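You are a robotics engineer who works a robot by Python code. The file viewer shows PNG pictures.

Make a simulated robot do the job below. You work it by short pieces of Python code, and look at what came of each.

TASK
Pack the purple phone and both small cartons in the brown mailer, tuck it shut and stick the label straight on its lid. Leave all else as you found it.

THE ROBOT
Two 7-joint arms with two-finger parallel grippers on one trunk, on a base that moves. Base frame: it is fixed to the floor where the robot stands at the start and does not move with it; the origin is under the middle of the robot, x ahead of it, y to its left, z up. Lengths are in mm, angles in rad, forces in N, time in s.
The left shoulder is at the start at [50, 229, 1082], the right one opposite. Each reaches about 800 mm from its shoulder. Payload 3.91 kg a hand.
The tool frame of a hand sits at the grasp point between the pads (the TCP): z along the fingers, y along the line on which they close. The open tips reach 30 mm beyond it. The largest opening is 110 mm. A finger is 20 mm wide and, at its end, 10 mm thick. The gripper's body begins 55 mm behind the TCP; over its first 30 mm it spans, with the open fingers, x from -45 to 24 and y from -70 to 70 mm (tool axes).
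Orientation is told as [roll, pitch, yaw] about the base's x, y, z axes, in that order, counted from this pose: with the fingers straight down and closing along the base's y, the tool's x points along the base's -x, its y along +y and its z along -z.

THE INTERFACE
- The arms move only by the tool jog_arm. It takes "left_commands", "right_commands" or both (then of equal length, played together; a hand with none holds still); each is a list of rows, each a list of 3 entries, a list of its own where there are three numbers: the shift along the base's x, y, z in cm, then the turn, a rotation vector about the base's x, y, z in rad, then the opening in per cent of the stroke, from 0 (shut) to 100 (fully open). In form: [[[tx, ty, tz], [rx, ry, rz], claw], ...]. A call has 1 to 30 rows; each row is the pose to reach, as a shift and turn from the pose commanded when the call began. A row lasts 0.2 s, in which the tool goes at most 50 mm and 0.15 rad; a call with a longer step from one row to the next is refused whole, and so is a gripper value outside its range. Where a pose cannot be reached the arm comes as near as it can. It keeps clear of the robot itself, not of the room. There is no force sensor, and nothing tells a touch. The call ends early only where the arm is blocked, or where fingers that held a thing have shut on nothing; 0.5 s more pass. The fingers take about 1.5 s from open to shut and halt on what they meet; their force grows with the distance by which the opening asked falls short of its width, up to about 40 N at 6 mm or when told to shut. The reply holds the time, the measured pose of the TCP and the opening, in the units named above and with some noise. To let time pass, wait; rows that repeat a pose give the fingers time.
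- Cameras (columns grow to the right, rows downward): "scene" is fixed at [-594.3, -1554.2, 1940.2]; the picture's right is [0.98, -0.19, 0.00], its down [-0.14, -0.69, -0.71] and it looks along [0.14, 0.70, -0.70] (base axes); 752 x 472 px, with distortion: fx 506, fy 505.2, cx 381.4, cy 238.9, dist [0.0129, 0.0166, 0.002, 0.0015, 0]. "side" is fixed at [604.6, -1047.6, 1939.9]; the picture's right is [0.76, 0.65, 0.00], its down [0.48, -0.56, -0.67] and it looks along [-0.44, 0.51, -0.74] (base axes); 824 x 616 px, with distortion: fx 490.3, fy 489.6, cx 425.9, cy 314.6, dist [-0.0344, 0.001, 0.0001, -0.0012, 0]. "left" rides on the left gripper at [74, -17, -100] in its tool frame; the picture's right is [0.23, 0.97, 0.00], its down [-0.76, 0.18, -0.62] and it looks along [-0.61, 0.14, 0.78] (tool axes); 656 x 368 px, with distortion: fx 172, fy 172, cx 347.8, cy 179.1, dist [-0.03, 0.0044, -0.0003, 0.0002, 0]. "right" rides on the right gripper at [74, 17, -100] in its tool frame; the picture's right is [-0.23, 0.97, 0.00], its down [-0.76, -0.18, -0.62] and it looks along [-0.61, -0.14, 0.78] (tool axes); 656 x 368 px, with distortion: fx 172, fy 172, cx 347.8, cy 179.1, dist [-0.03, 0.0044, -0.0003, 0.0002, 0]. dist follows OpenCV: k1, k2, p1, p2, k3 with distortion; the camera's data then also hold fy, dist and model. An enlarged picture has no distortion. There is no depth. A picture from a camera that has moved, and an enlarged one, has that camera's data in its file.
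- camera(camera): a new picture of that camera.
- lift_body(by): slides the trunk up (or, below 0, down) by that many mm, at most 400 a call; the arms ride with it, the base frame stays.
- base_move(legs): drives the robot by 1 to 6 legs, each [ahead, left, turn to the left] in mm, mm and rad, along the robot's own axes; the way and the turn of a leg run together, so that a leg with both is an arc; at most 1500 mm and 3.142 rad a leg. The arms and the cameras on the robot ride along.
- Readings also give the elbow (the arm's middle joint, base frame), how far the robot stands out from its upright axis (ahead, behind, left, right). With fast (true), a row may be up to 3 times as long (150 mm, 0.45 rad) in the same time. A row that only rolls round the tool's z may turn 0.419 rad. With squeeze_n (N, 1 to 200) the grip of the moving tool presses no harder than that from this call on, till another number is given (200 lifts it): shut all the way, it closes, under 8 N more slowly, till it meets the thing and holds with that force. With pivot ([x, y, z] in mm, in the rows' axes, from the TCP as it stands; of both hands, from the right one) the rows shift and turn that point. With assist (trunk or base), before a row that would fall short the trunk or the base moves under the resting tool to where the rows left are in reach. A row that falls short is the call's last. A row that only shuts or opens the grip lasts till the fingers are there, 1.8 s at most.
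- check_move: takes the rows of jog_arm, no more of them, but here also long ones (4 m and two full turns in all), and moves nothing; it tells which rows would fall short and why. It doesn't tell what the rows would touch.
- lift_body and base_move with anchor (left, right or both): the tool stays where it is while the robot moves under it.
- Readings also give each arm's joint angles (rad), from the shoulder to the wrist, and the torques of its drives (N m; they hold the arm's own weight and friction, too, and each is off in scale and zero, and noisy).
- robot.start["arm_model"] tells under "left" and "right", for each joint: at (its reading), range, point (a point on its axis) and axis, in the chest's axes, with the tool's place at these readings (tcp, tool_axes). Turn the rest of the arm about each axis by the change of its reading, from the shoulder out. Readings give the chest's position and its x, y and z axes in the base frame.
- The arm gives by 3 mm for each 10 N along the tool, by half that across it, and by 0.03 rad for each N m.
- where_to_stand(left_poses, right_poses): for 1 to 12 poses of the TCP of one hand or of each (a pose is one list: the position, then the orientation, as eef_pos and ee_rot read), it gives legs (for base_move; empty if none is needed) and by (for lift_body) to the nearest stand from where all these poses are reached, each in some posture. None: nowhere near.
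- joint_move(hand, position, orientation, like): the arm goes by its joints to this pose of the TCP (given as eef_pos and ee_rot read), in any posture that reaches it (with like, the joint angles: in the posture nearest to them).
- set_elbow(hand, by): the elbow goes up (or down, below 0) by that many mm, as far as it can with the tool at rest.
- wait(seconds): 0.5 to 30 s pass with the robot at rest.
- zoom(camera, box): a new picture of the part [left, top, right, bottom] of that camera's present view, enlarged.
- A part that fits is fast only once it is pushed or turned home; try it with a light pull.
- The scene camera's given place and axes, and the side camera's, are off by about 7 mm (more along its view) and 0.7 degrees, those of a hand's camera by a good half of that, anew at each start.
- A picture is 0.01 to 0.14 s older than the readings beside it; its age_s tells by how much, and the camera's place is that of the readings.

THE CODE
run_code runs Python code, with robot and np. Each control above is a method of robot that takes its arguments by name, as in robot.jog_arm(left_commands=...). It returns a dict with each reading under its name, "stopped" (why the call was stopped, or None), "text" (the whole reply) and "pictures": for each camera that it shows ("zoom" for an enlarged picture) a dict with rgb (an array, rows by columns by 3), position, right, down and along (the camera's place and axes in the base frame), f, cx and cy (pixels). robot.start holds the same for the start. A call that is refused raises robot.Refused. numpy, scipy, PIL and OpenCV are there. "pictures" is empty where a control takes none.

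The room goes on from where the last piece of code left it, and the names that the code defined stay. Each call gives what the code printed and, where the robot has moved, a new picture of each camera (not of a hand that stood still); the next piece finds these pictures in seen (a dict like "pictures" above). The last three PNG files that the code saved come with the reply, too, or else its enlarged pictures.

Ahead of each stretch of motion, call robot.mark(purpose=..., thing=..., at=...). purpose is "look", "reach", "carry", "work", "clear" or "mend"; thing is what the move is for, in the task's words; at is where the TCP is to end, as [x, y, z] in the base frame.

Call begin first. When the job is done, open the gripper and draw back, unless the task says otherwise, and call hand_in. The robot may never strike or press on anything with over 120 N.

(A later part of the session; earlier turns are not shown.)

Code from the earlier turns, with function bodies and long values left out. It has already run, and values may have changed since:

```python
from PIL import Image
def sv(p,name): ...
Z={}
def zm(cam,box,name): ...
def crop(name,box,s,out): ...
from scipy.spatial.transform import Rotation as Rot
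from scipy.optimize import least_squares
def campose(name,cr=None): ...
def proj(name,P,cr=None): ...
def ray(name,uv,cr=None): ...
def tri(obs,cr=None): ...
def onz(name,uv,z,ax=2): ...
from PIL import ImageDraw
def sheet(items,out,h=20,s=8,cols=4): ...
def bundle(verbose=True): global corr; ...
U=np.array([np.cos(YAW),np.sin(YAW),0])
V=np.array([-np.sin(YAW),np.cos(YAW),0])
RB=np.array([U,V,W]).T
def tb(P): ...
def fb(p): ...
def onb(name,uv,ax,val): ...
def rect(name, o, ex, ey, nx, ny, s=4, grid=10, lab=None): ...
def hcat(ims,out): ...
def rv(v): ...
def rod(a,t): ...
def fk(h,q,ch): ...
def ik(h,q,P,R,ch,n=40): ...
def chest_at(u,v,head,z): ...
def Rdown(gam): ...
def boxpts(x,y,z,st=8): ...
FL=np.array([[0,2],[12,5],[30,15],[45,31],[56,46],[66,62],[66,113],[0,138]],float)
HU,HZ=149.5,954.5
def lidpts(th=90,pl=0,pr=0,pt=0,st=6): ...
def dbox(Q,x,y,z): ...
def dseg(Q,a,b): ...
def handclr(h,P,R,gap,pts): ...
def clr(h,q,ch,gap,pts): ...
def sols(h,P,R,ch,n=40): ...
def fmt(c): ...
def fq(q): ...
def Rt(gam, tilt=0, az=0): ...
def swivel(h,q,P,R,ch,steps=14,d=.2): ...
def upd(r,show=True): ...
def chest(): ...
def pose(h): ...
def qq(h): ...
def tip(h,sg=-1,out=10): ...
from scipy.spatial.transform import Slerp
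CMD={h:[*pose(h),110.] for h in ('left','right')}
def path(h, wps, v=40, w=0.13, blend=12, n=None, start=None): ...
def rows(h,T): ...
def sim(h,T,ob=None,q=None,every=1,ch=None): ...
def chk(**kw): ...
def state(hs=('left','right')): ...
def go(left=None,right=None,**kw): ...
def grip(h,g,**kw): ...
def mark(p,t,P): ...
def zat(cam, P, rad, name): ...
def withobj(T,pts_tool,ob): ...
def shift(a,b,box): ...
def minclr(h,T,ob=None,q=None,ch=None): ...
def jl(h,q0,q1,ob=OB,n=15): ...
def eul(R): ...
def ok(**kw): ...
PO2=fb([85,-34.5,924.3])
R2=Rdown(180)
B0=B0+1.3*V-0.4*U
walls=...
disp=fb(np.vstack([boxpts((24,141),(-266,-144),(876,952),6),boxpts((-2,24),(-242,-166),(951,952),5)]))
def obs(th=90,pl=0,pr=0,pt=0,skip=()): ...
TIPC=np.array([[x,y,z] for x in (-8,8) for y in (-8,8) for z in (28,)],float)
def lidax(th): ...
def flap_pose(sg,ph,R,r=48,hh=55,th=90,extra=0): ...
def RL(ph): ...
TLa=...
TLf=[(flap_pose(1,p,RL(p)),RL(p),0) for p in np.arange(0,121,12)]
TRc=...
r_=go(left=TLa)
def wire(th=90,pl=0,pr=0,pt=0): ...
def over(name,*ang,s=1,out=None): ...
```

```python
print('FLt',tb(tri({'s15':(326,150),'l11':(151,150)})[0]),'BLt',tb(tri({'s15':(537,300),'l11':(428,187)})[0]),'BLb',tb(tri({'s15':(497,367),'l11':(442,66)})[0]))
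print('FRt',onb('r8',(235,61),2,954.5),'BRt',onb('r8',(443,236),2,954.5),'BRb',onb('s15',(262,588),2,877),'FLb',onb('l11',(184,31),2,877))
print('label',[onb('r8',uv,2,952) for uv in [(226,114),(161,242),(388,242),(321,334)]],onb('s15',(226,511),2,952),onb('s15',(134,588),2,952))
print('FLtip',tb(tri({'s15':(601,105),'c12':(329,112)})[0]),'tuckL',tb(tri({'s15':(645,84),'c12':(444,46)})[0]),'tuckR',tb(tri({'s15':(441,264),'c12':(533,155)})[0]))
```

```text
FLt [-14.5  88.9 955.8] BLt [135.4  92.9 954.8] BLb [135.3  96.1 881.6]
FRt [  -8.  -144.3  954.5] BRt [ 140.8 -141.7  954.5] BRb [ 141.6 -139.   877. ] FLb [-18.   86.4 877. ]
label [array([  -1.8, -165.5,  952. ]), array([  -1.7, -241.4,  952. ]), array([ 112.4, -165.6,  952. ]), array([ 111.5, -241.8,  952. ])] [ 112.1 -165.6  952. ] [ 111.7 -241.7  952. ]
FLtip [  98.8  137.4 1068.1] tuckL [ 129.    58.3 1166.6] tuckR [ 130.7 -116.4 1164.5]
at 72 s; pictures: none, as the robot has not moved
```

```python
def Tbox(bp): 
    Rz=rv([0,0,np.radians(bp[2])]); return lambda P,R=np.eye(3): (fb([bp[0],bp[1],0])+(np.array(P)-B0)@Rz.T, Rz@R)
BP=np.array([-11.3,-27.5,1.5])
RH=Rt(90,12,-90); PHd=fb([1.5,-52,959])
PH1,RH1=Tbox(BP)(PHd,RH)
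TR=path('right',[(PH1+[0,0,62],RH1,30),(PH1,RH1,28)],blend=15,v=30)
ob=np.vstack([Tbox(BP)(np.vstack(list(lidpts(88,30).values())+[walls]))[0],disp])
sim('right',TR,ob)
if minclr('right',TR,ob)>8 and ok(right=TR):
    mark('reach','mailer front wall',PH1); go(right=TR)
    zat('right',PH1,70,'r7'); zat('side',fb([80,-20,1000]),170,'s15')
```

```text
0 [  65.5 -199.4 1043.1] [1.37 1.24 -1.45 2.20 -1.49 1.30 -1.42]  [-119. -494. 1231.] fing:47 body:35 cam:101 wrist:82 fore:117 upper:300
1 [  54.3 -181.3 1039.7] [1.37 1.21 -1.46 2.26 -1.54 1.30 -1.21]  [-109. -489. 1229.] fing:53 body:31 cam:98 wrist:77 fore:105 upper:295
2 [  43.4 -163.6 1036.5] [1.37 1.16 -1.48 2.30 -1.59 1.30 -1.00]  [ -96. -483. 1226.] fing:50 body:33 cam:99 wrist:72 fore:97 upper:290
3 [  32.3 -145.5 1033.1] [1.37 1.10 -1.49 2.34 -1.63 1.31 -0.78]  [ -81. -474. 1222.] fing:46 body:39 cam:100 wrist:71 fore:92 upper:283
4 [  21.3 -127.8 1029.9] [1.36 1.04 -1.50 2.37 -1.68 1.33 -0.56]  [ -65. -463. 1218.] fing:42 body:49 cam:100 wrist:73 fore:90 upper:274
5 [  10.4 -110.  1026.6] [1.36 0.96 -1.51 2.39 -1.71 1.35 -0.35]  [ -48. -449. 1213.] fing:39 body:60 cam:101 wrist:80 fore:92 upper:262
6 [  -0.4  -92.4 1022.6] [1.35 0.89 -1.53 2.41 -1.75 1.37 -0.15]  [ -30. -433. 1207.] fing:37 body:71 cam:101 wrist:89 fore:98 upper:248
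7 [  -7.3  -81.3 1010.5] [1.32 0.83 -1.55 2.40 -1.81 1.37 -0.02]  [ -21. -421. 1198.] fing:27 body:79 cam:102 wrist:95 fore:101 upper:235
8 [ -8.4 -79.5 985.8] [1.27 0.82 -1.60 2.38 -1.89 1.34 -0.01]  [ -22. -419. 1185.] fing:13 body:80 cam:102 wrist:96 fore:99 upper:224
9 [ -8.4 -79.4 967.2] [1.23 0.82 -1.63 2.36 -1.95 1.31 -0.02]  [ -25. -418. 1176.] fing:13 body:62 cam:103 wrist:90 fore:99 upper:217
10 [ -8.4 -79.4 959. ] [1.21 0.82 -1.64 2.35 -1.97 1.30 -0.03]  [ -26. -418. 1172.] fing:12 body:53 cam:103 wrist:82 fore:99 upper:214
11 rows; min clear {'fing': (12, 10), 'body': (31, 1), 'cam': (98, 1), 'wrist': (71, 3), 'fore': (90, 4), 'upper': (214, 10)} ikerr 0.000 [1.21 0.82 -1.64 2.35 -1.97 1.30 -0.03]
check: every row is in reach
right t 74.7 tcp [ -8.  -79.5 958.6] err [ 0.4 -0.1 -0.4] rot err mrad [ 0.7 -5.9  1.4] gap 29.9 q [1.23 0.81 -1.67 2.35 -1.98 1.29 -0.02] elbow [ -24.7 -419.  1174.2] tq [9.01, 1.08, 6.88, 1.81, -0.03, -0.41, -0.11] chest z 1253.3
r7 (373, 656, 3) 289.2 326.9 204.1
s15 (613, 824, 3) 2036.6 -462.6 63.5
at 75 s; pictures: scene, right, side, r7.png, s15.png
```

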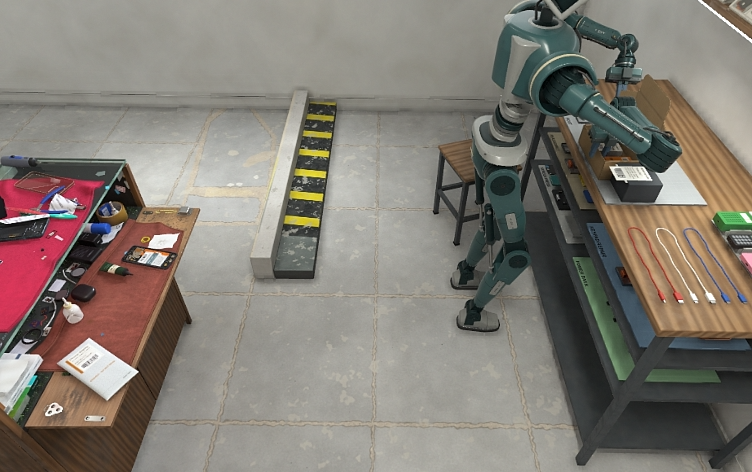

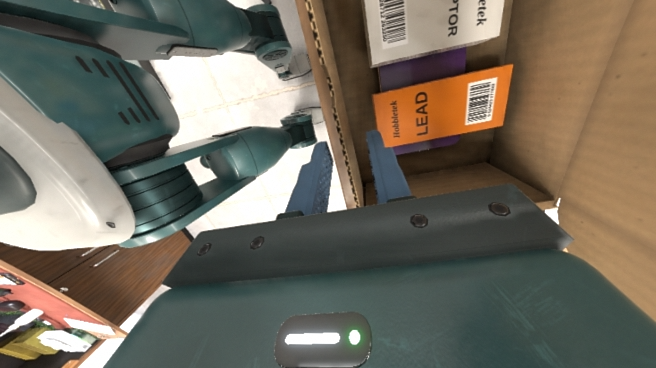

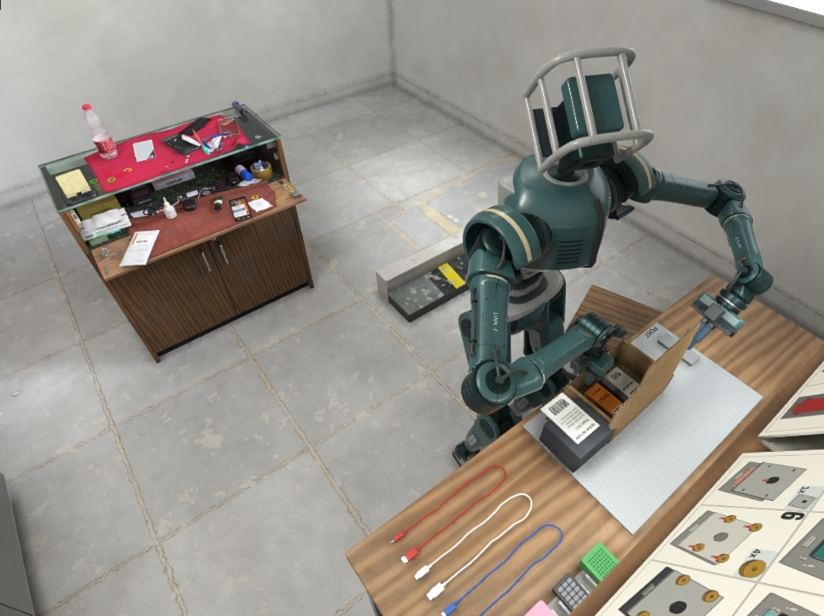

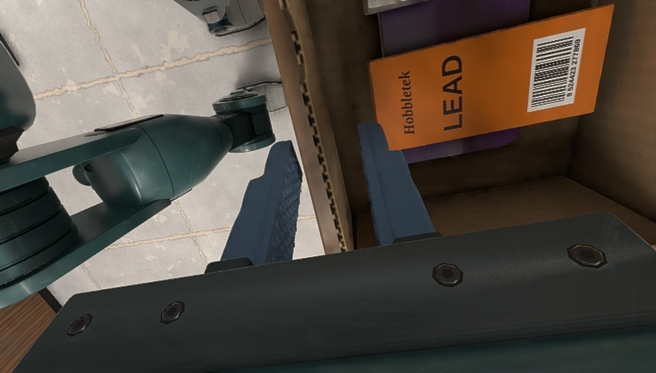

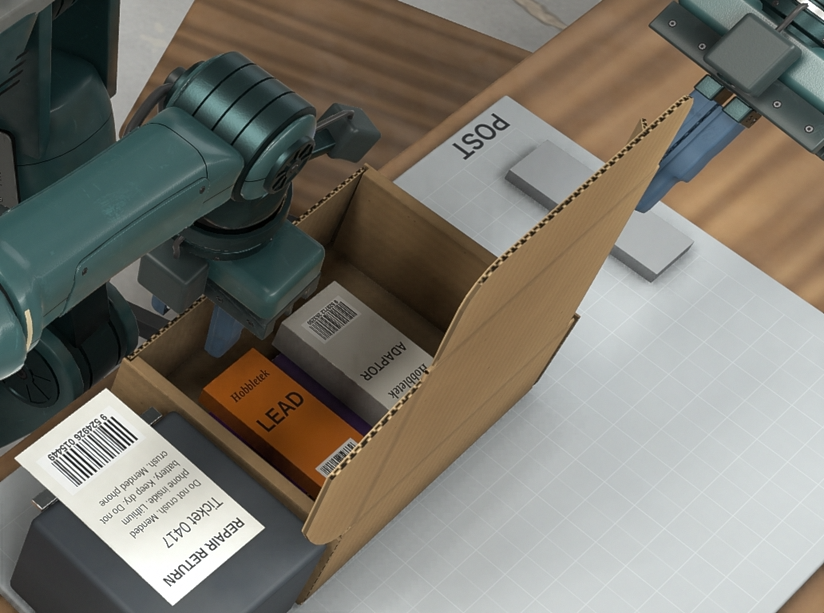

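```python
def Tinv(bp):
    Rz=rv([0,0,np.radians(bp[2])]); return lambda P,R=np.eye(3): (B0+(np.array(P)-fb([bp[0],bp[1],0]))@Rz, Rz.T@R)
Pl,Rl=Tinv(BP)(*CMD['left'][:2])
s=least_squares(lambda x: flap_pose(1,x[0],Rl,r=x[1],hh=x[2],th=88)-Pl,[30,50,55]); print('contact phi,r,h',s.x)
ph0,r0,h0=s.x
TL=[];TR=[]
for a in (.08,.22,.38,.54,.7,.85,.96,1):
    ph=ph0+(95-ph0)*a; Rr=Slerp([0,1],Rot.from_matrix([Rl,RL(100)]))(a).as_matrix(); F=Tbox(BP*(1-a))
    TL.append((*F(flap_pose(1,ph,Rr,r=r0+(50-r0)*a,hh=h0,th=88),Rr),0)); TR.append((*F(PHd,RH),0))
print([tb(t[0]) for t in TL])
if ok(left=TL,right=TR):
    grip('right',0,squeeze_n=30)
    mark('work','mailer left side flap',flap_pose(1,125,RL(120),r=50))
    go(left=TL,right=TR)
    zat('side',fb([110,0,1020]),190,'s13'); zat('scene',fb([110,0,1030]),190,'c12'); zat('left',fb([80,80,980]),110,'l11')
    over('s13',88,95,out='s13.png');over('c12',88,95,out='c12.png');over('l11',88,95,out='l11.png')
```

```text
contact phi,r,h [29.6 59.9 55.7]
[array([ 112.8,  156.9, 1030.5]), array([ 107. ,  154.8, 1030.1]), array([ 101.5,  151. , 1029.7]), array([  97.7,  146.1, 1029.3]), array([  95.7,  140.2, 1029. ]), array([  95.7,  134.3, 1028.8]), array([  96.8,  131. , 1028.7]), array([  97.3,  130. , 1028.7])]
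check: every row is in reach
right t 76.0 tcp [ -9.  -78.2 957.7] err [-0.6  1.2 -1.3] rot err mrad [0.5 3.9 1.4] gap 2.2 q [1.23 0.81 -1.66 2.34 -1.97 1.29 -0.02] elbow [ -24.8 -418.5 1175.6] tq [9.09, 1.08, 7.3, 1.71, -0.22, -0.29, -0.05] chest z 1253.3
left t 77.9 tcp [  96.   130.2 1028.1] err [-1.3  0.2 -0.6] rot err mrad [ 0.1 -5.1 -4.1] gap 0.3 q [1.20 0.99 -1.42 2.01 -1.31 0.92 2.34] elbow [ -81.8  501.5 1188.8] tq [9.53, 0.54, 6.81, 0.07, 0.58, -0.78, -0.11] chest z 1253.3
right t 77.9 tcp [  1.3 -53.3 958.9] err [-0.2 -1.3 -0.1] rot err mrad [-7.4  1.  -8. ] gap 2.2 q [1.23 0.70 -1.65 2.28 -1.97 1.32 0.05] elbow [  -4.1 -390.2 1169.1] tq [10.38, -0.15, 8.19, 2.08, -0.4, -1.11, -0.28] chest z 1253.3
s13 (613, 824, 3) 1777.7 -422.2 99.1
c12 (472, 752, 3) 2168.5 -690.2 749.1
l11 (373, 656, 3) 303.9 362.1 262.7
at 78 s; pictures: scene, right, left, side, s13.png, c12.png, l11.png
```

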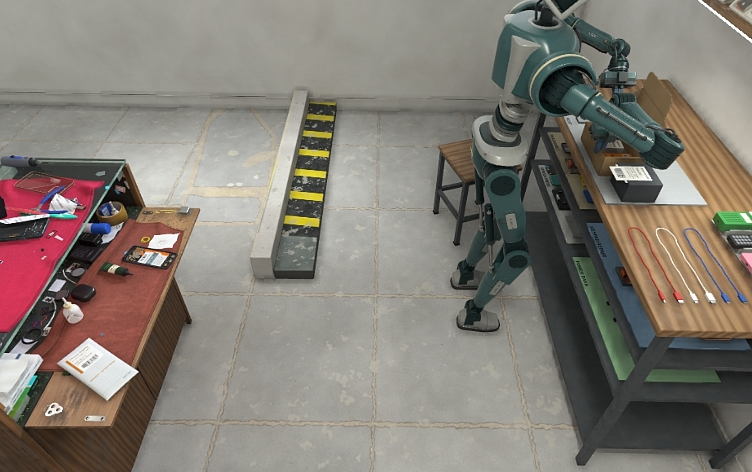

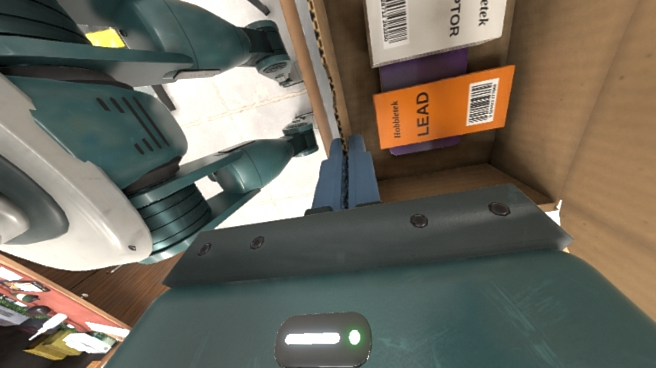

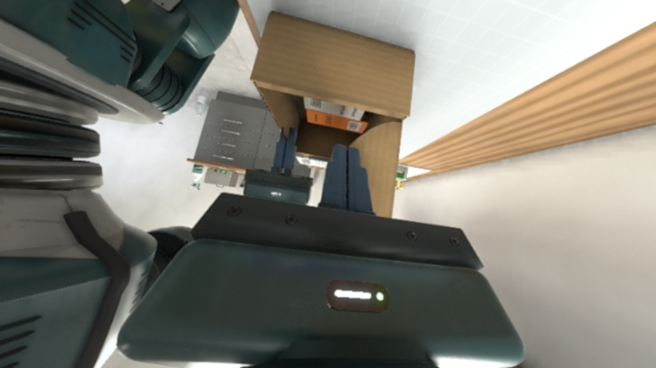

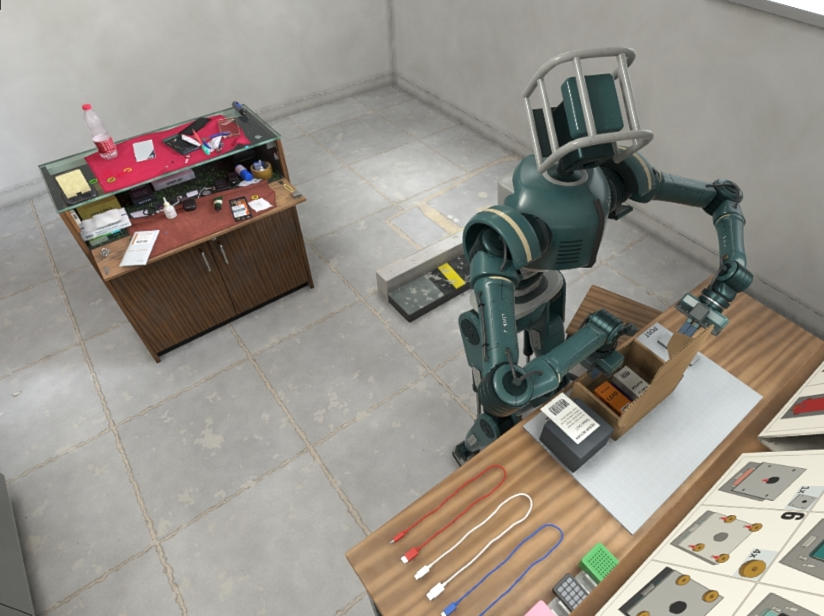

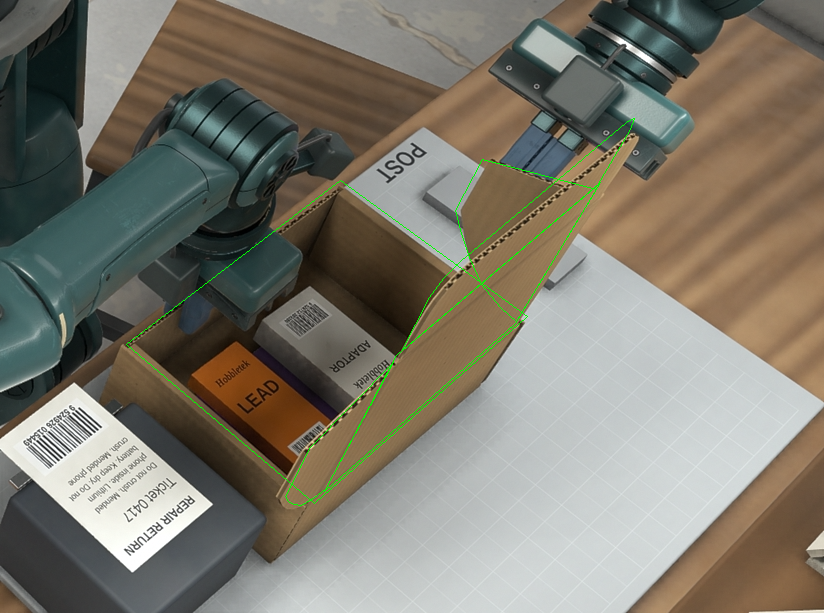

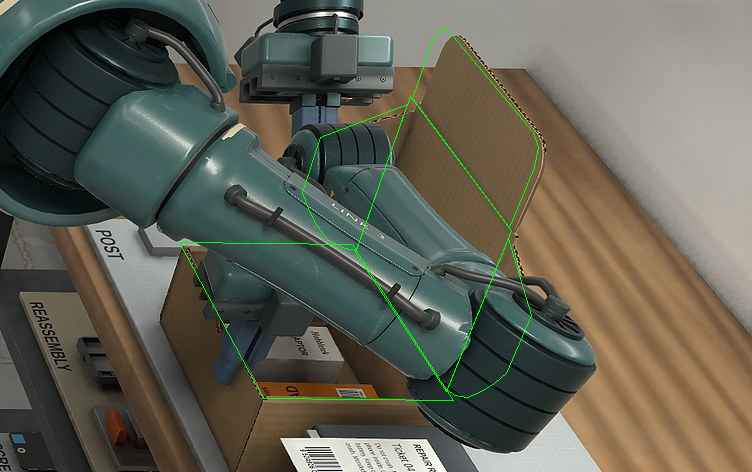

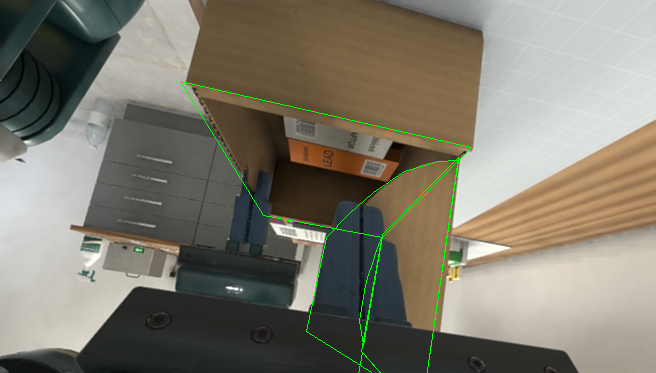

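```python
BP=np.array([0,-2.5,-0.3]); F=Tbox(BP)
TL=[(*F(flap_pose(1,p,RL(p),r=50,hh=h0),RL(p)),0) for p in (104,115,125,131,132)]
TB=[(*F(flap_pose(1,p,RL(120),r=50,hh=h0),RL(120)),0) for p in (124,108,92,78,72)]
minclr('left',TL,F(obs(skip=('fl',)))[0])
go(left=TL+TB)
zat('side',fb([110,0,1020]),190,'s13'); zat('left',fb([80,80,980]),110,'l11')
def over(name,*ang,s=1,out=None):
    im=Image.fromarray(Z[name]['rgb']); im=im.resize((im.width*s,im.height*s),Image.BICUBIC); d=ImageDraw.Draw(im); o,R=campose(name)
    for l in wire(*ang):
        l=Tbox(BP)(l)[0]; l=np.vstack([l,l[:1]])
        for a,b in zip(l,l[1:]):
            for t in np.linspace(0,1,max(2,int(np.linalg.norm(a-b)/4))):
                p=a+t*(b-a)
                if (p-o)@R[:,2]>15:
                    x,y=(proj(name,p)+.5)*s-.5; d.ellipse((x-.6,y-.6,x+.6,y+.6),fill=(0,255,0))
    im.save(out or name+'.png'); return im
over('s13',90,100);over('l11',90,100);
```

```text
5 rows; min clear {'fing': (31, 3), 'body': (20, 4), 'cam': (129, 4), 'wrist': (55, 4), 'fore': (102, 4), 'upper': (337, 4)} ikerr 0.000 [1.21 0.91 -1.43 2.01 -1.39 0.85 2.49]
left t 80.3 tcp [ 104.6  148.3 1028.9] err [-1.1  0.1 -1.1] rot err mrad [ 2.4  1.5 -1.3] gap 0.3 q [1.17 1.04 -1.39 1.99 -1.26 0.90 2.30] elbow [ -95.7  507.6 1187.5] tq [10.06, 0.58, 6.95, -0.42, 0.47, -0.62, -0.01] chest z 1253.3
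s13 (613, 824, 3) 1777.7 -422.2 99.1
l11 (373, 656, 3) 324.7 384.6 267.8
at 80 s; pictures: scene, left, side, s13.png, l11.png
```

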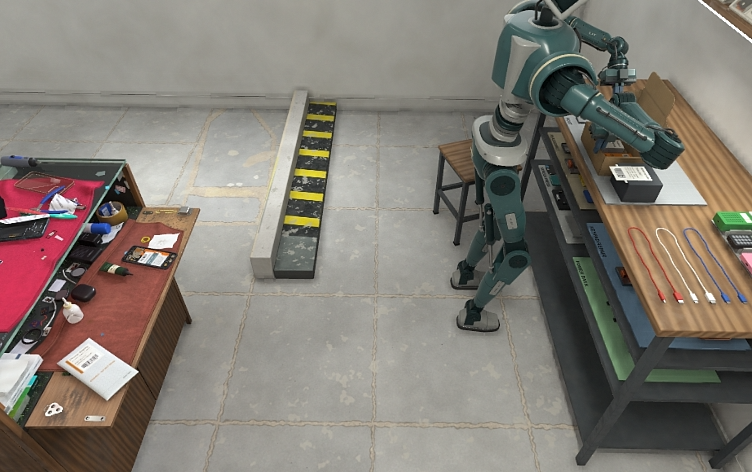

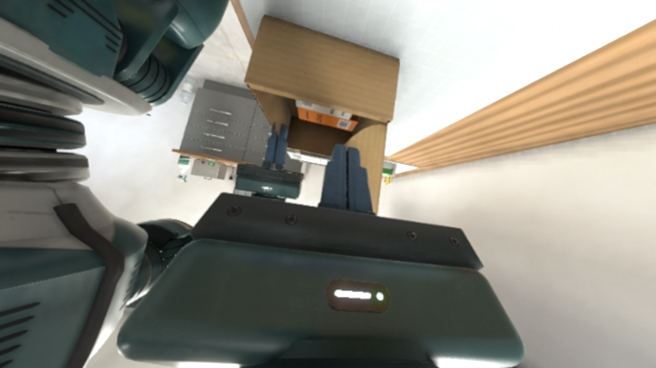

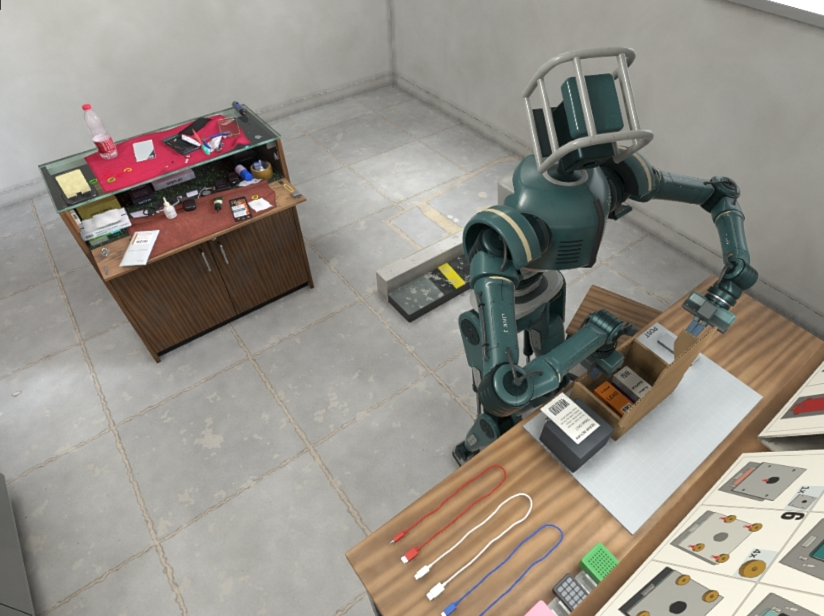

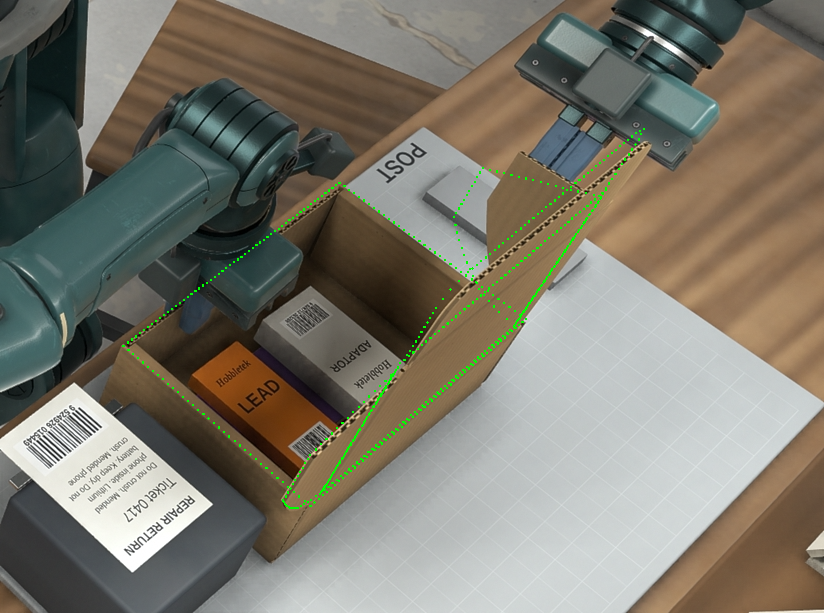

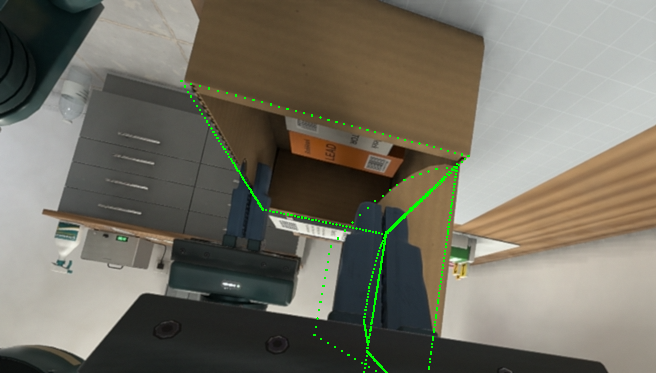

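```python
def lidpt(kind,a,b,th,pl=0,pr=0,pt=0,bp=None,off=0):
    s,n=lidax(th); v=np.array([0,1.,0]); o=np.array([HU,0,HZ])
    if kind=='lid': p=o+a*s+b*v-off*n
    elif kind=='tuck': c,si=np.cos(np.radians(pt)),np.sin(np.radians(pt)); p=o+145*s+a*(c*s+si*n)+b*v+off*(si*s-c*n)
    elif kind=='box': p=np.array([a,b,HZ+off])
    else:
        sg,ph=(1,pl) if kind=='fl' else (-1,pr); c,si=np.cos(np.radians(ph)),np.sin(np.radians(ph)); p=o+sg*105*v+a*(c*sg*v+si*n)+b*s+off*(si*sg*v-c*n)
    return Tbox(BP if bp is None else bp)(fb(p))[0]
def fit(ob,x0):
    x0=np.array(x0,float)
    def f(x): return np.concatenate([(proj(n,lidpt(k[0],k[1],k[2],*x[3:],bp=x[:3],off=k[3] if len(k)>3 else 0))-uv) for n,uv,k in ob]+[(x-x0)*.02])
    s=least_squares(f,x0,loss='soft_l1'); print('box',s.x[:3],'th,pl,pr,pt',s.x[3:],'res',f(s.x)[:-7]); return s.x
zat('side',fb([120,70,1040]),110,'s16'); zat('scene',fb([130,60,1090]),110,'c13')
fit([('s13',(524,152),('fl',66,113)),('s13',(339,184),('box',0,117)),('s13',(122,347),('box',0,-117)),('s13',(526,322),('box',151,117)),('s13',(404,366),('lid',145,-105))],[*BP,92,70,0,0])
```

```text
s16 (613, 824, 3) 3072.2 -1180.2 58.3
c13 (472, 752, 3) 3720.5 -1502.4 1298.6
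box [ 0.6 -3.8 -0.6] th,pl,pr,pt [91.4 68.8  0.   0. ] res [-0.2 -2.5  0.8  0.4  0.4 -0.3 -0.3 -0.2 -0.4  3.5]
at 80 s; pictures: s16.png, c13.png
```

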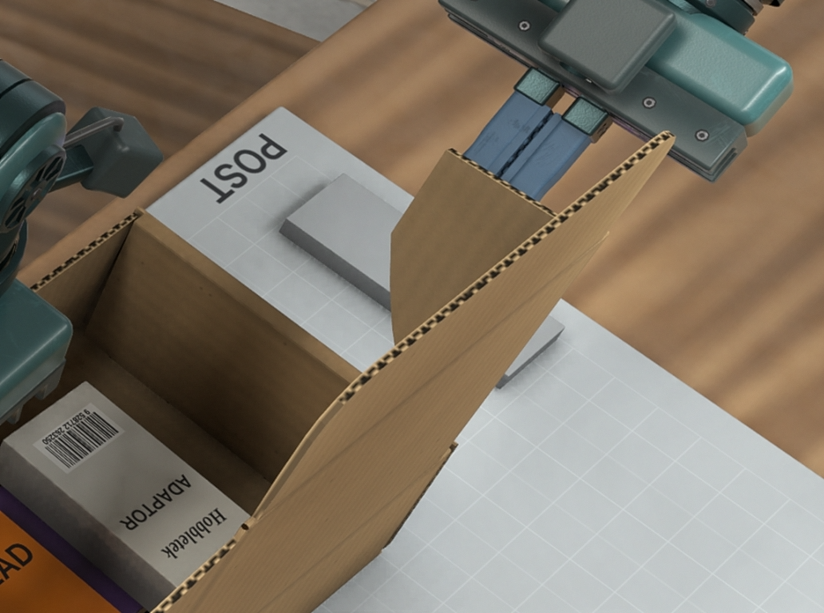

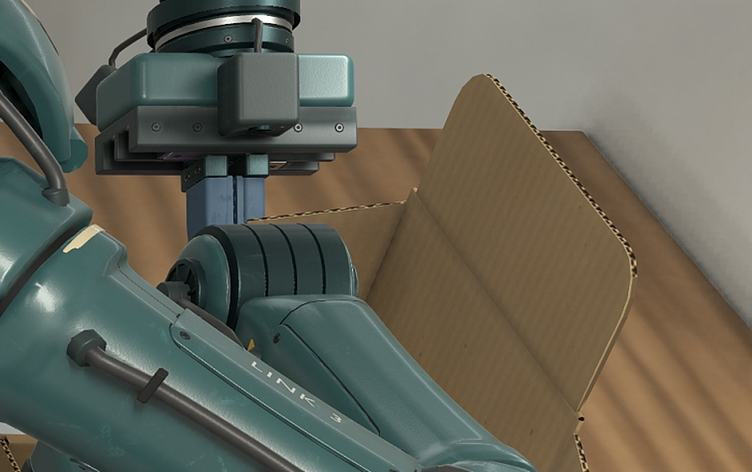

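```python
BP=np.array([0.5,-3.5,-0.5]); F=Tbox(BP)
TB=[(*F(flap_pose(1,p,RL(120),r=r_,hh=hh),RL(120)),0) for p,r_,hh in ((62,50,56),(46,52,58),(30,54,60),(18,55,62),(14,55,62))]
mark('clear','mailer left side flap',TB[-1][0])
go(left=TB)
zat('side',fb([120,70,1040]),110,'s16'); zat('scene',fb([130,60,1090]),110,'c13'); zat('left',fb([110,110,990]),110,'l11')
```

```text
left t 81.6 tcp [ 149.8  176.2 1035.9] err [ 0.1 -0.2 -0.4] rot err mrad [2.3 2.9 0.8] gap 0.3 q [1.19 1.00 -1.34 1.80 -1.16 1.01 2.15] elbow [ -87.1  501.8 1188.3] tq [11.54, 1.2, 6.69, -0.16, 0.48, -0.65, -0.07] chest z 1253.3
s16 (613, 824, 3) 3072.2 -1180.2 58.3
c13 (472, 752, 3) 3720.5 -1502.4 1298.6
l11 (373, 656, 3) 316.6 406.9 265.9
at 82 s; pictures: scene, left, side, s16.png, c13.png, l11.png
```

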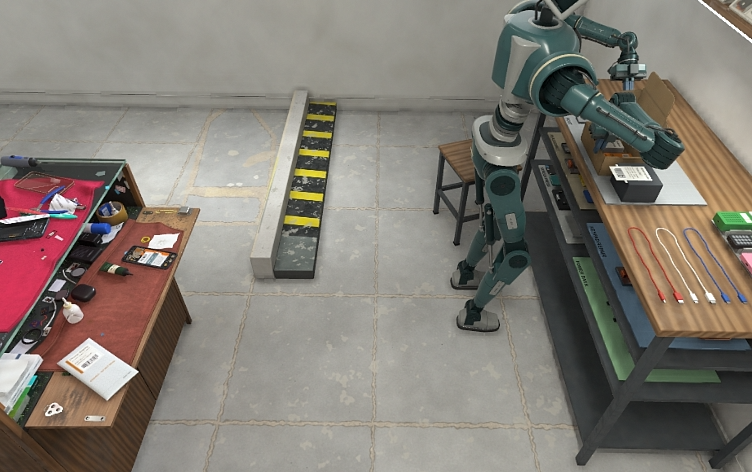

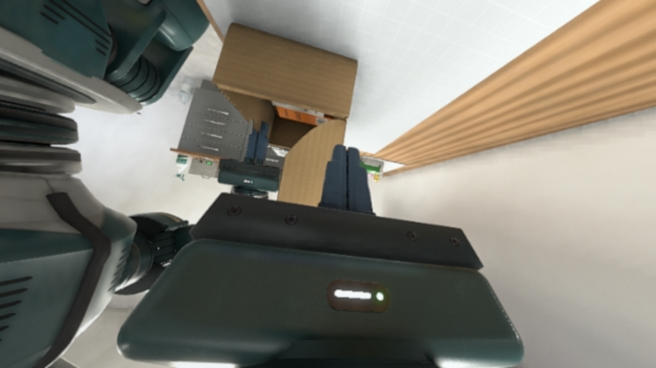

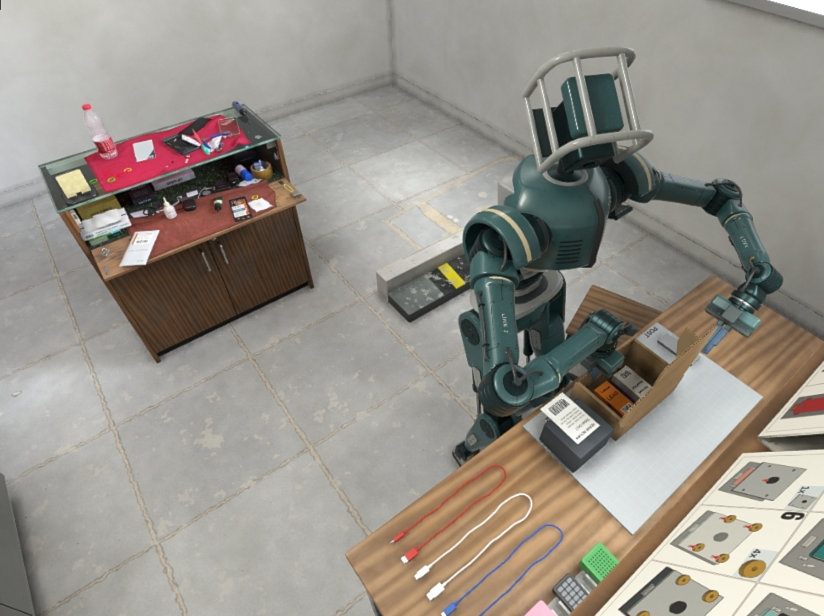

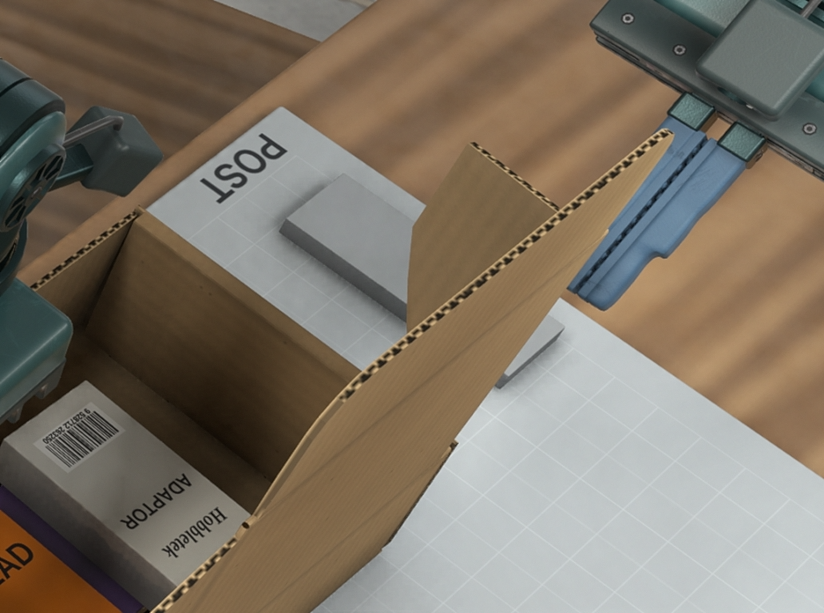

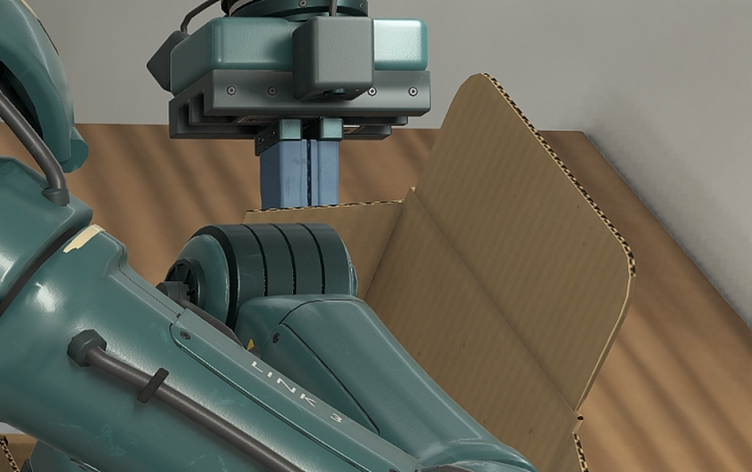

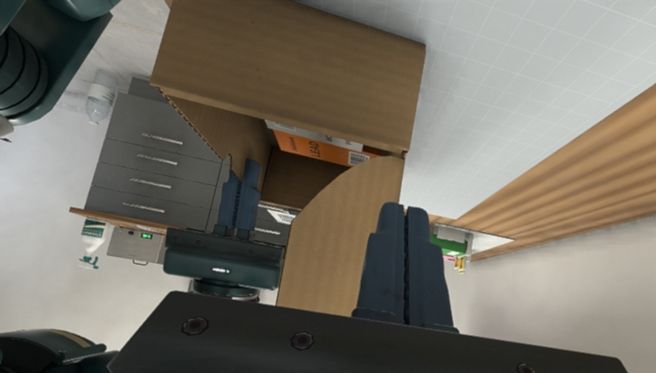

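```python
x=fit([('s16',(473,143),('fl',66,113)),('c13',(246,210),('fl',66,113)),('s16',(138,208),('box',0,117)),('s13',(122,347),('box',0,-117)),('s16',(457,444),('box',151,117)),('s16',(246,524),('lid',145,-104)),('c13',(580,418),('lid',145,-104)),('c13',(413,188),('lid',145,104))],[*BP,92,60,0,0])
print(tb(tri({'s16':(473,143),'c13':(246,210)})[0]),tb(tri({'s16':(246,524),'c13':(580,418)})[0]),tb(tri({'s16':(608,231),'c13':(413,188)})[0]))
```

```text
box [ 0.7 -4.2 -0.7] th,pl,pr,pt [91.2 61.6  0.   0. ] res [ 0.3  0.2 -0.2  1.1 -1.1 -1.2 -0.3 -0.2  0.7  0.8 -0.6 -0.2  1.8 -2.9
 -0.  -1.6]
[  96.1  130.7 1069.2] [ 151.9 -109.1 1097.9] [ 156.   100.2 1097.5]
at 82 s; pictures: none, as the robot has not moved
```

```python
BP=np.array([0.7,-4.2,-0.7])
def hinge(P,R,pt,ax,deg):
    M=rv(np.array(ax,float)@RB.T*np.radians(deg)); c=fb(pt); return c+M@(P-c),M@R
def onlid(P,R,th): return hinge(P,R,[HU,0,HZ],[0,1,0],th-90)
def tuckgrip(th,pt,back=0,lean=50,d=42,v=-72,bp=None):
    R=Rt(90,lean,-90); P=fb([HU,v,HZ+144+d])-R[:,2]*(30+back)
    return Tbox(BP if bp is None else bp)(*onlid(*hinge(P,R,[HU,0,HZ+144],[0,1,0],-pt),th))
def flapgrip(th,pr,back=0,lean=50,r=44,s=90,bp=None):
    R=Rt(90,lean,-90); P=fb([HU,-105-r,HZ+s])-R[:,2]*(30+back)
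    return Tbox(BP if bp is None else bp)(*onlid(*hinge(P,R,[HU,-105,0],[0,0,1],-pr),th))
def torso(ch): return np.vstack([boxpts((-110,125),(-140,140),(-170,130),20),boxpts((-200,70),(-170,170),(-480,-200),20)])@ch[1].T+ch[0]
def sim2(h,seq,q,ch,pr=True):
    to=torso(ch)
    for lab,(P,R),g,ob in seq:
        p0,r0=fk(h,q,ch)[:2]; E=0
        for Pi,Ri,_ in path(h,[(P,R,g)],start=(p0,r0,g),v=25,w=.1): q,e=ik(h,q,Pi,Ri,ch); E=max(E,e)
        c=clr(h,q,ch,g,to); c.pop('upper')
        if pr: print(lab,tb(P).round(),fq(q),'ERR%.3f'%E if E>2e-3 else '','el',tb(fk(h,q,ch)[2][3]).round(),fmt(clr(h,q,ch,g,ob)),'torso %.0f'%min(c.values()))
    return q
def obs(th=90,pl=0,pr=0,pt=0,skip=()): return np.vstack([Tbox(BP)(np.vstack([p for k,p in lidpts(th,pl,pr,pt).items() if k not in skip]+[walls]))[0],disp])
def Rax(z,x):
    z=RB@np.array(z,float); z/=np.linalg.norm(z); x=RB@np.array(x,float); x-=z*(x@z); x/=np.linalg.norm(x); return np.array([x,np.cross(z,x),z]).T
ch2=chest_at(-427,16,0.019,1253)
seq=[('up',(fb([10,-70,1040]),RH),30,obs(91,61)),('pre',tuckgrip(91,0,55),30,obs(91,61)),('pinch',tuckgrip(91,0),3,obs(91,61,skip=['tuck']))]
seq+=[('t%d'%p,tuckgrip(t,p),3,obs(t,61,0,p,skip=['tuck'])) for t,p in ((92,30),(96,60),(103,90),(110,125),(100,60))]
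seq+=[('off',tuckgrip(100,60,50),30,obs(100,61,0,60)),('pre',flapgrip(95,0,50),30,obs(95,61,0,60))]
seq+=[('f%d/%d'%(t,p),flapgrip(t,p),3,obs(t,90,p,60,skip=['fr'])) for t,p in ((95,0),(90,30),(85,60),(78,93),(62,93),(48,92))]
seq+=[('off',flapgrip(48,90,70),12,obs(48,90,90,60)),('push',(fb([-25,-40,1075]),Rax([1,0,-.6],[0,0,1])),0,obs(48,90,90,60)),('push',(fb([-25,-40,985]),Rax([1,0,-.3],[0,0,1])),0,obs(28,90,90,108)),
('label',(fb([-45,-204,952]),Rax([1,0,0],[0,1,0])),20,obs(0,90,90,90)),('label',(fb([-12,-204,952]),Rax([1,0,0],[0,1,0])),20,obs(0,90,90,90)),('place',(fb([5,0,970]),Rax([1,0,-.1],[0,1,0])),0,obs(0,90,90,90))]
sim2('right',seq,ik('right',qq('right'),*pose('right'),ch2,100)[0],ch2);
```

```text
up [  10.  -70. 1040.] [1.44 0.67 -1.49 1.86 -1.60 1.40 -0.37]  el [-115. -383. 1221.] fing:54 body:79 cam:104 wrist:98 fore:112 upper:266 torso 234
pre [ 153. -143. 1195.] [1.46 0.68 -1.13 1.14 -1.03 1.46 -1.05]  el [-118. -389. 1234.] fing:21 body:100 cam:156 wrist:125 fore:193 upper:280 torso 281
pinch [ 153. -101. 1160.] [1.40 0.63 -1.16 1.19 -1.07 1.35 -1.02]  el [-111. -375. 1217.] fing:33 body:91 cam:176 wrist:120 fore:183 upper:258 torso 274
t30 [ 125. -101. 1153.] [1.27 0.86 -1.12 1.67 -1.31 0.92 -1.14]  el [-161. -432. 1197.] fing:34 body:89 cam:176 wrist:120 fore:180 upper:290 torso 286
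t60 [ 115. -101. 1134.] [1.10 0.98 -1.13 1.89 -1.59 0.51 -1.29]  el [-197. -457. 1176.] fing:34 body:80 cam:177 wrist:115 fore:171 upper:309 torso 267
t90 [ 122. -101. 1109.] [0.96 0.99 -1.18 1.88 -1.72 0.12 -1.60]  el [-211. -457. 1152.] fing:34 body:67 cam:177 wrist:101 fore:142 upper:303 torso 258
t125 [ 139. -101. 1074.] [1.04 0.89 -1.53 1.64 -2.06 -0.51 -1.66]  el [-186. -437. 1148.] fing:22 body:29 cam:82 wrist:45 fore:48 upper:275 torso 266
t60 [ 127. -101. 1136.] [2.15 0.76 -2.50 1.81 -2.24 -0.22 -0.09]  el [-165. -413. 1367.] fing:34 body:80 cam:177 wrist:115 fore:170 upper:394 torso 267
off [ 102. -139. 1156.] [2.27 0.92 -2.54 1.90 -2.72 -0.23 0.33]  el [-207. -449. 1366.] fing:18 body:96 cam:152 wrist:121 fore:189 upper:407 torso 273
pre [ 160. -216. 1095.] [1.92 0.55 -2.55 0.92 -2.84 -1.33 1.33] ERR0.312 el [-110. -359. 1329.] fing:42 body:103 cam:184 wrist:132 fore:197 upper:325 torso 262
f95/0 [ 158. -178. 1063.] [1.88 0.50 -2.55 0.99 -2.84 -1.21 1.31] ERR0.218 el [-101. -346. 1321.] fing:6 body:77 cam:133 wrist:113 fore:179 upper:308 torso 258
f90/30 [ 115. -169. 1064.] [2.16 0.77 -2.55 1.74 -2.84 -0.33 1.45] ERR0.267 el [-168. -415. 1368.] fing:-3 body:47 cam:116 wrist:80 fore:145 upper:392 torso 275
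f85/60 [  81. -144. 1058.] [1.99 0.91 -2.38 2.14 -2.83 0.58 1.56]  el [-177. -444. 1321.] fing:38 body:47 cam:76 wrist:74 fore:133 upper:382 torso 216
f78/93 [  61. -106. 1047.] [1.98 0.35 -2.46 2.20 -2.75 1.36 2.40] ERR0.061 el [ -94. -302. 1356.] fing:37 body:35 cam:58 wrist:59 fore:120 upper:285 torso 148
f62/93 [  39. -106. 1020.] [1.84 0.11 -2.55 2.18 -2.84 1.74 2.71] ERR0.112 el [ -69. -230. 1318.] fing:36 body:25 cam:63 wrist:58 fore:109 upper:219 torso 107
f48/92 [  26. -107.  991.] [1.67 -0.06 -2.55 2.05 -2.84 1.99 2.87] ERR0.294 el [ -64. -178. 1267.] fing:20 body:17 cam:72 wrist:54 fore:94 upper:178 torso 94
off [ -44. -109.  988.] [1.63 -0.18 -2.55 2.22 -2.84 1.99 2.96] ERR0.498 el [ -70. -141. 1254.] fing:41 body:101 cam:120 wrist:130 fore:132 upper:158 torso 26
push [ -25.  -40. 1075.] [2.08 0.10 -2.30 2.38 -2.47 1.51 2.53]  el [ -96. -223. 1393.] fing:2 body:78 cam:147 wrist:104 fore:172 upper:305 torso 68
push [-25. -40. 985.] [1.68 -0.07 -2.54 2.17 -2.84 1.87 2.69]  el [ -65. -173. 1269.] fing:9 body:87 cam:128 wrist:114 fore:161 upper:211 torso 58
label [ -45. -204.  952.] [1.62 -0.05 -2.55 2.31 -2.84 1.99 1.54] ERR0.718 el [ -64. -180. 1253.] fing:46 body:130 cam:173 wrist:155 fore:205 upper:249 torso 18
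label [ -12. -204.  952.] [1.64 0.04 -2.55 2.22 -2.84 1.99 1.47] ERR0.615 el [ -62. -206. 1259.] fing:9 body:85 cam:136 wrist:117 fore:179 upper:255 torso 56
place [  5.  -0. 970.] [1.58 -0.22 -2.55 1.90 -2.84 1.92 1.12] ERR0.052 el [ -74. -129. 1238.] fing:4 body:56 cam:98 wrist:83 fore:146 upper:235 torso 99
at 82 s; pictures: none, as the robot has not moved
```

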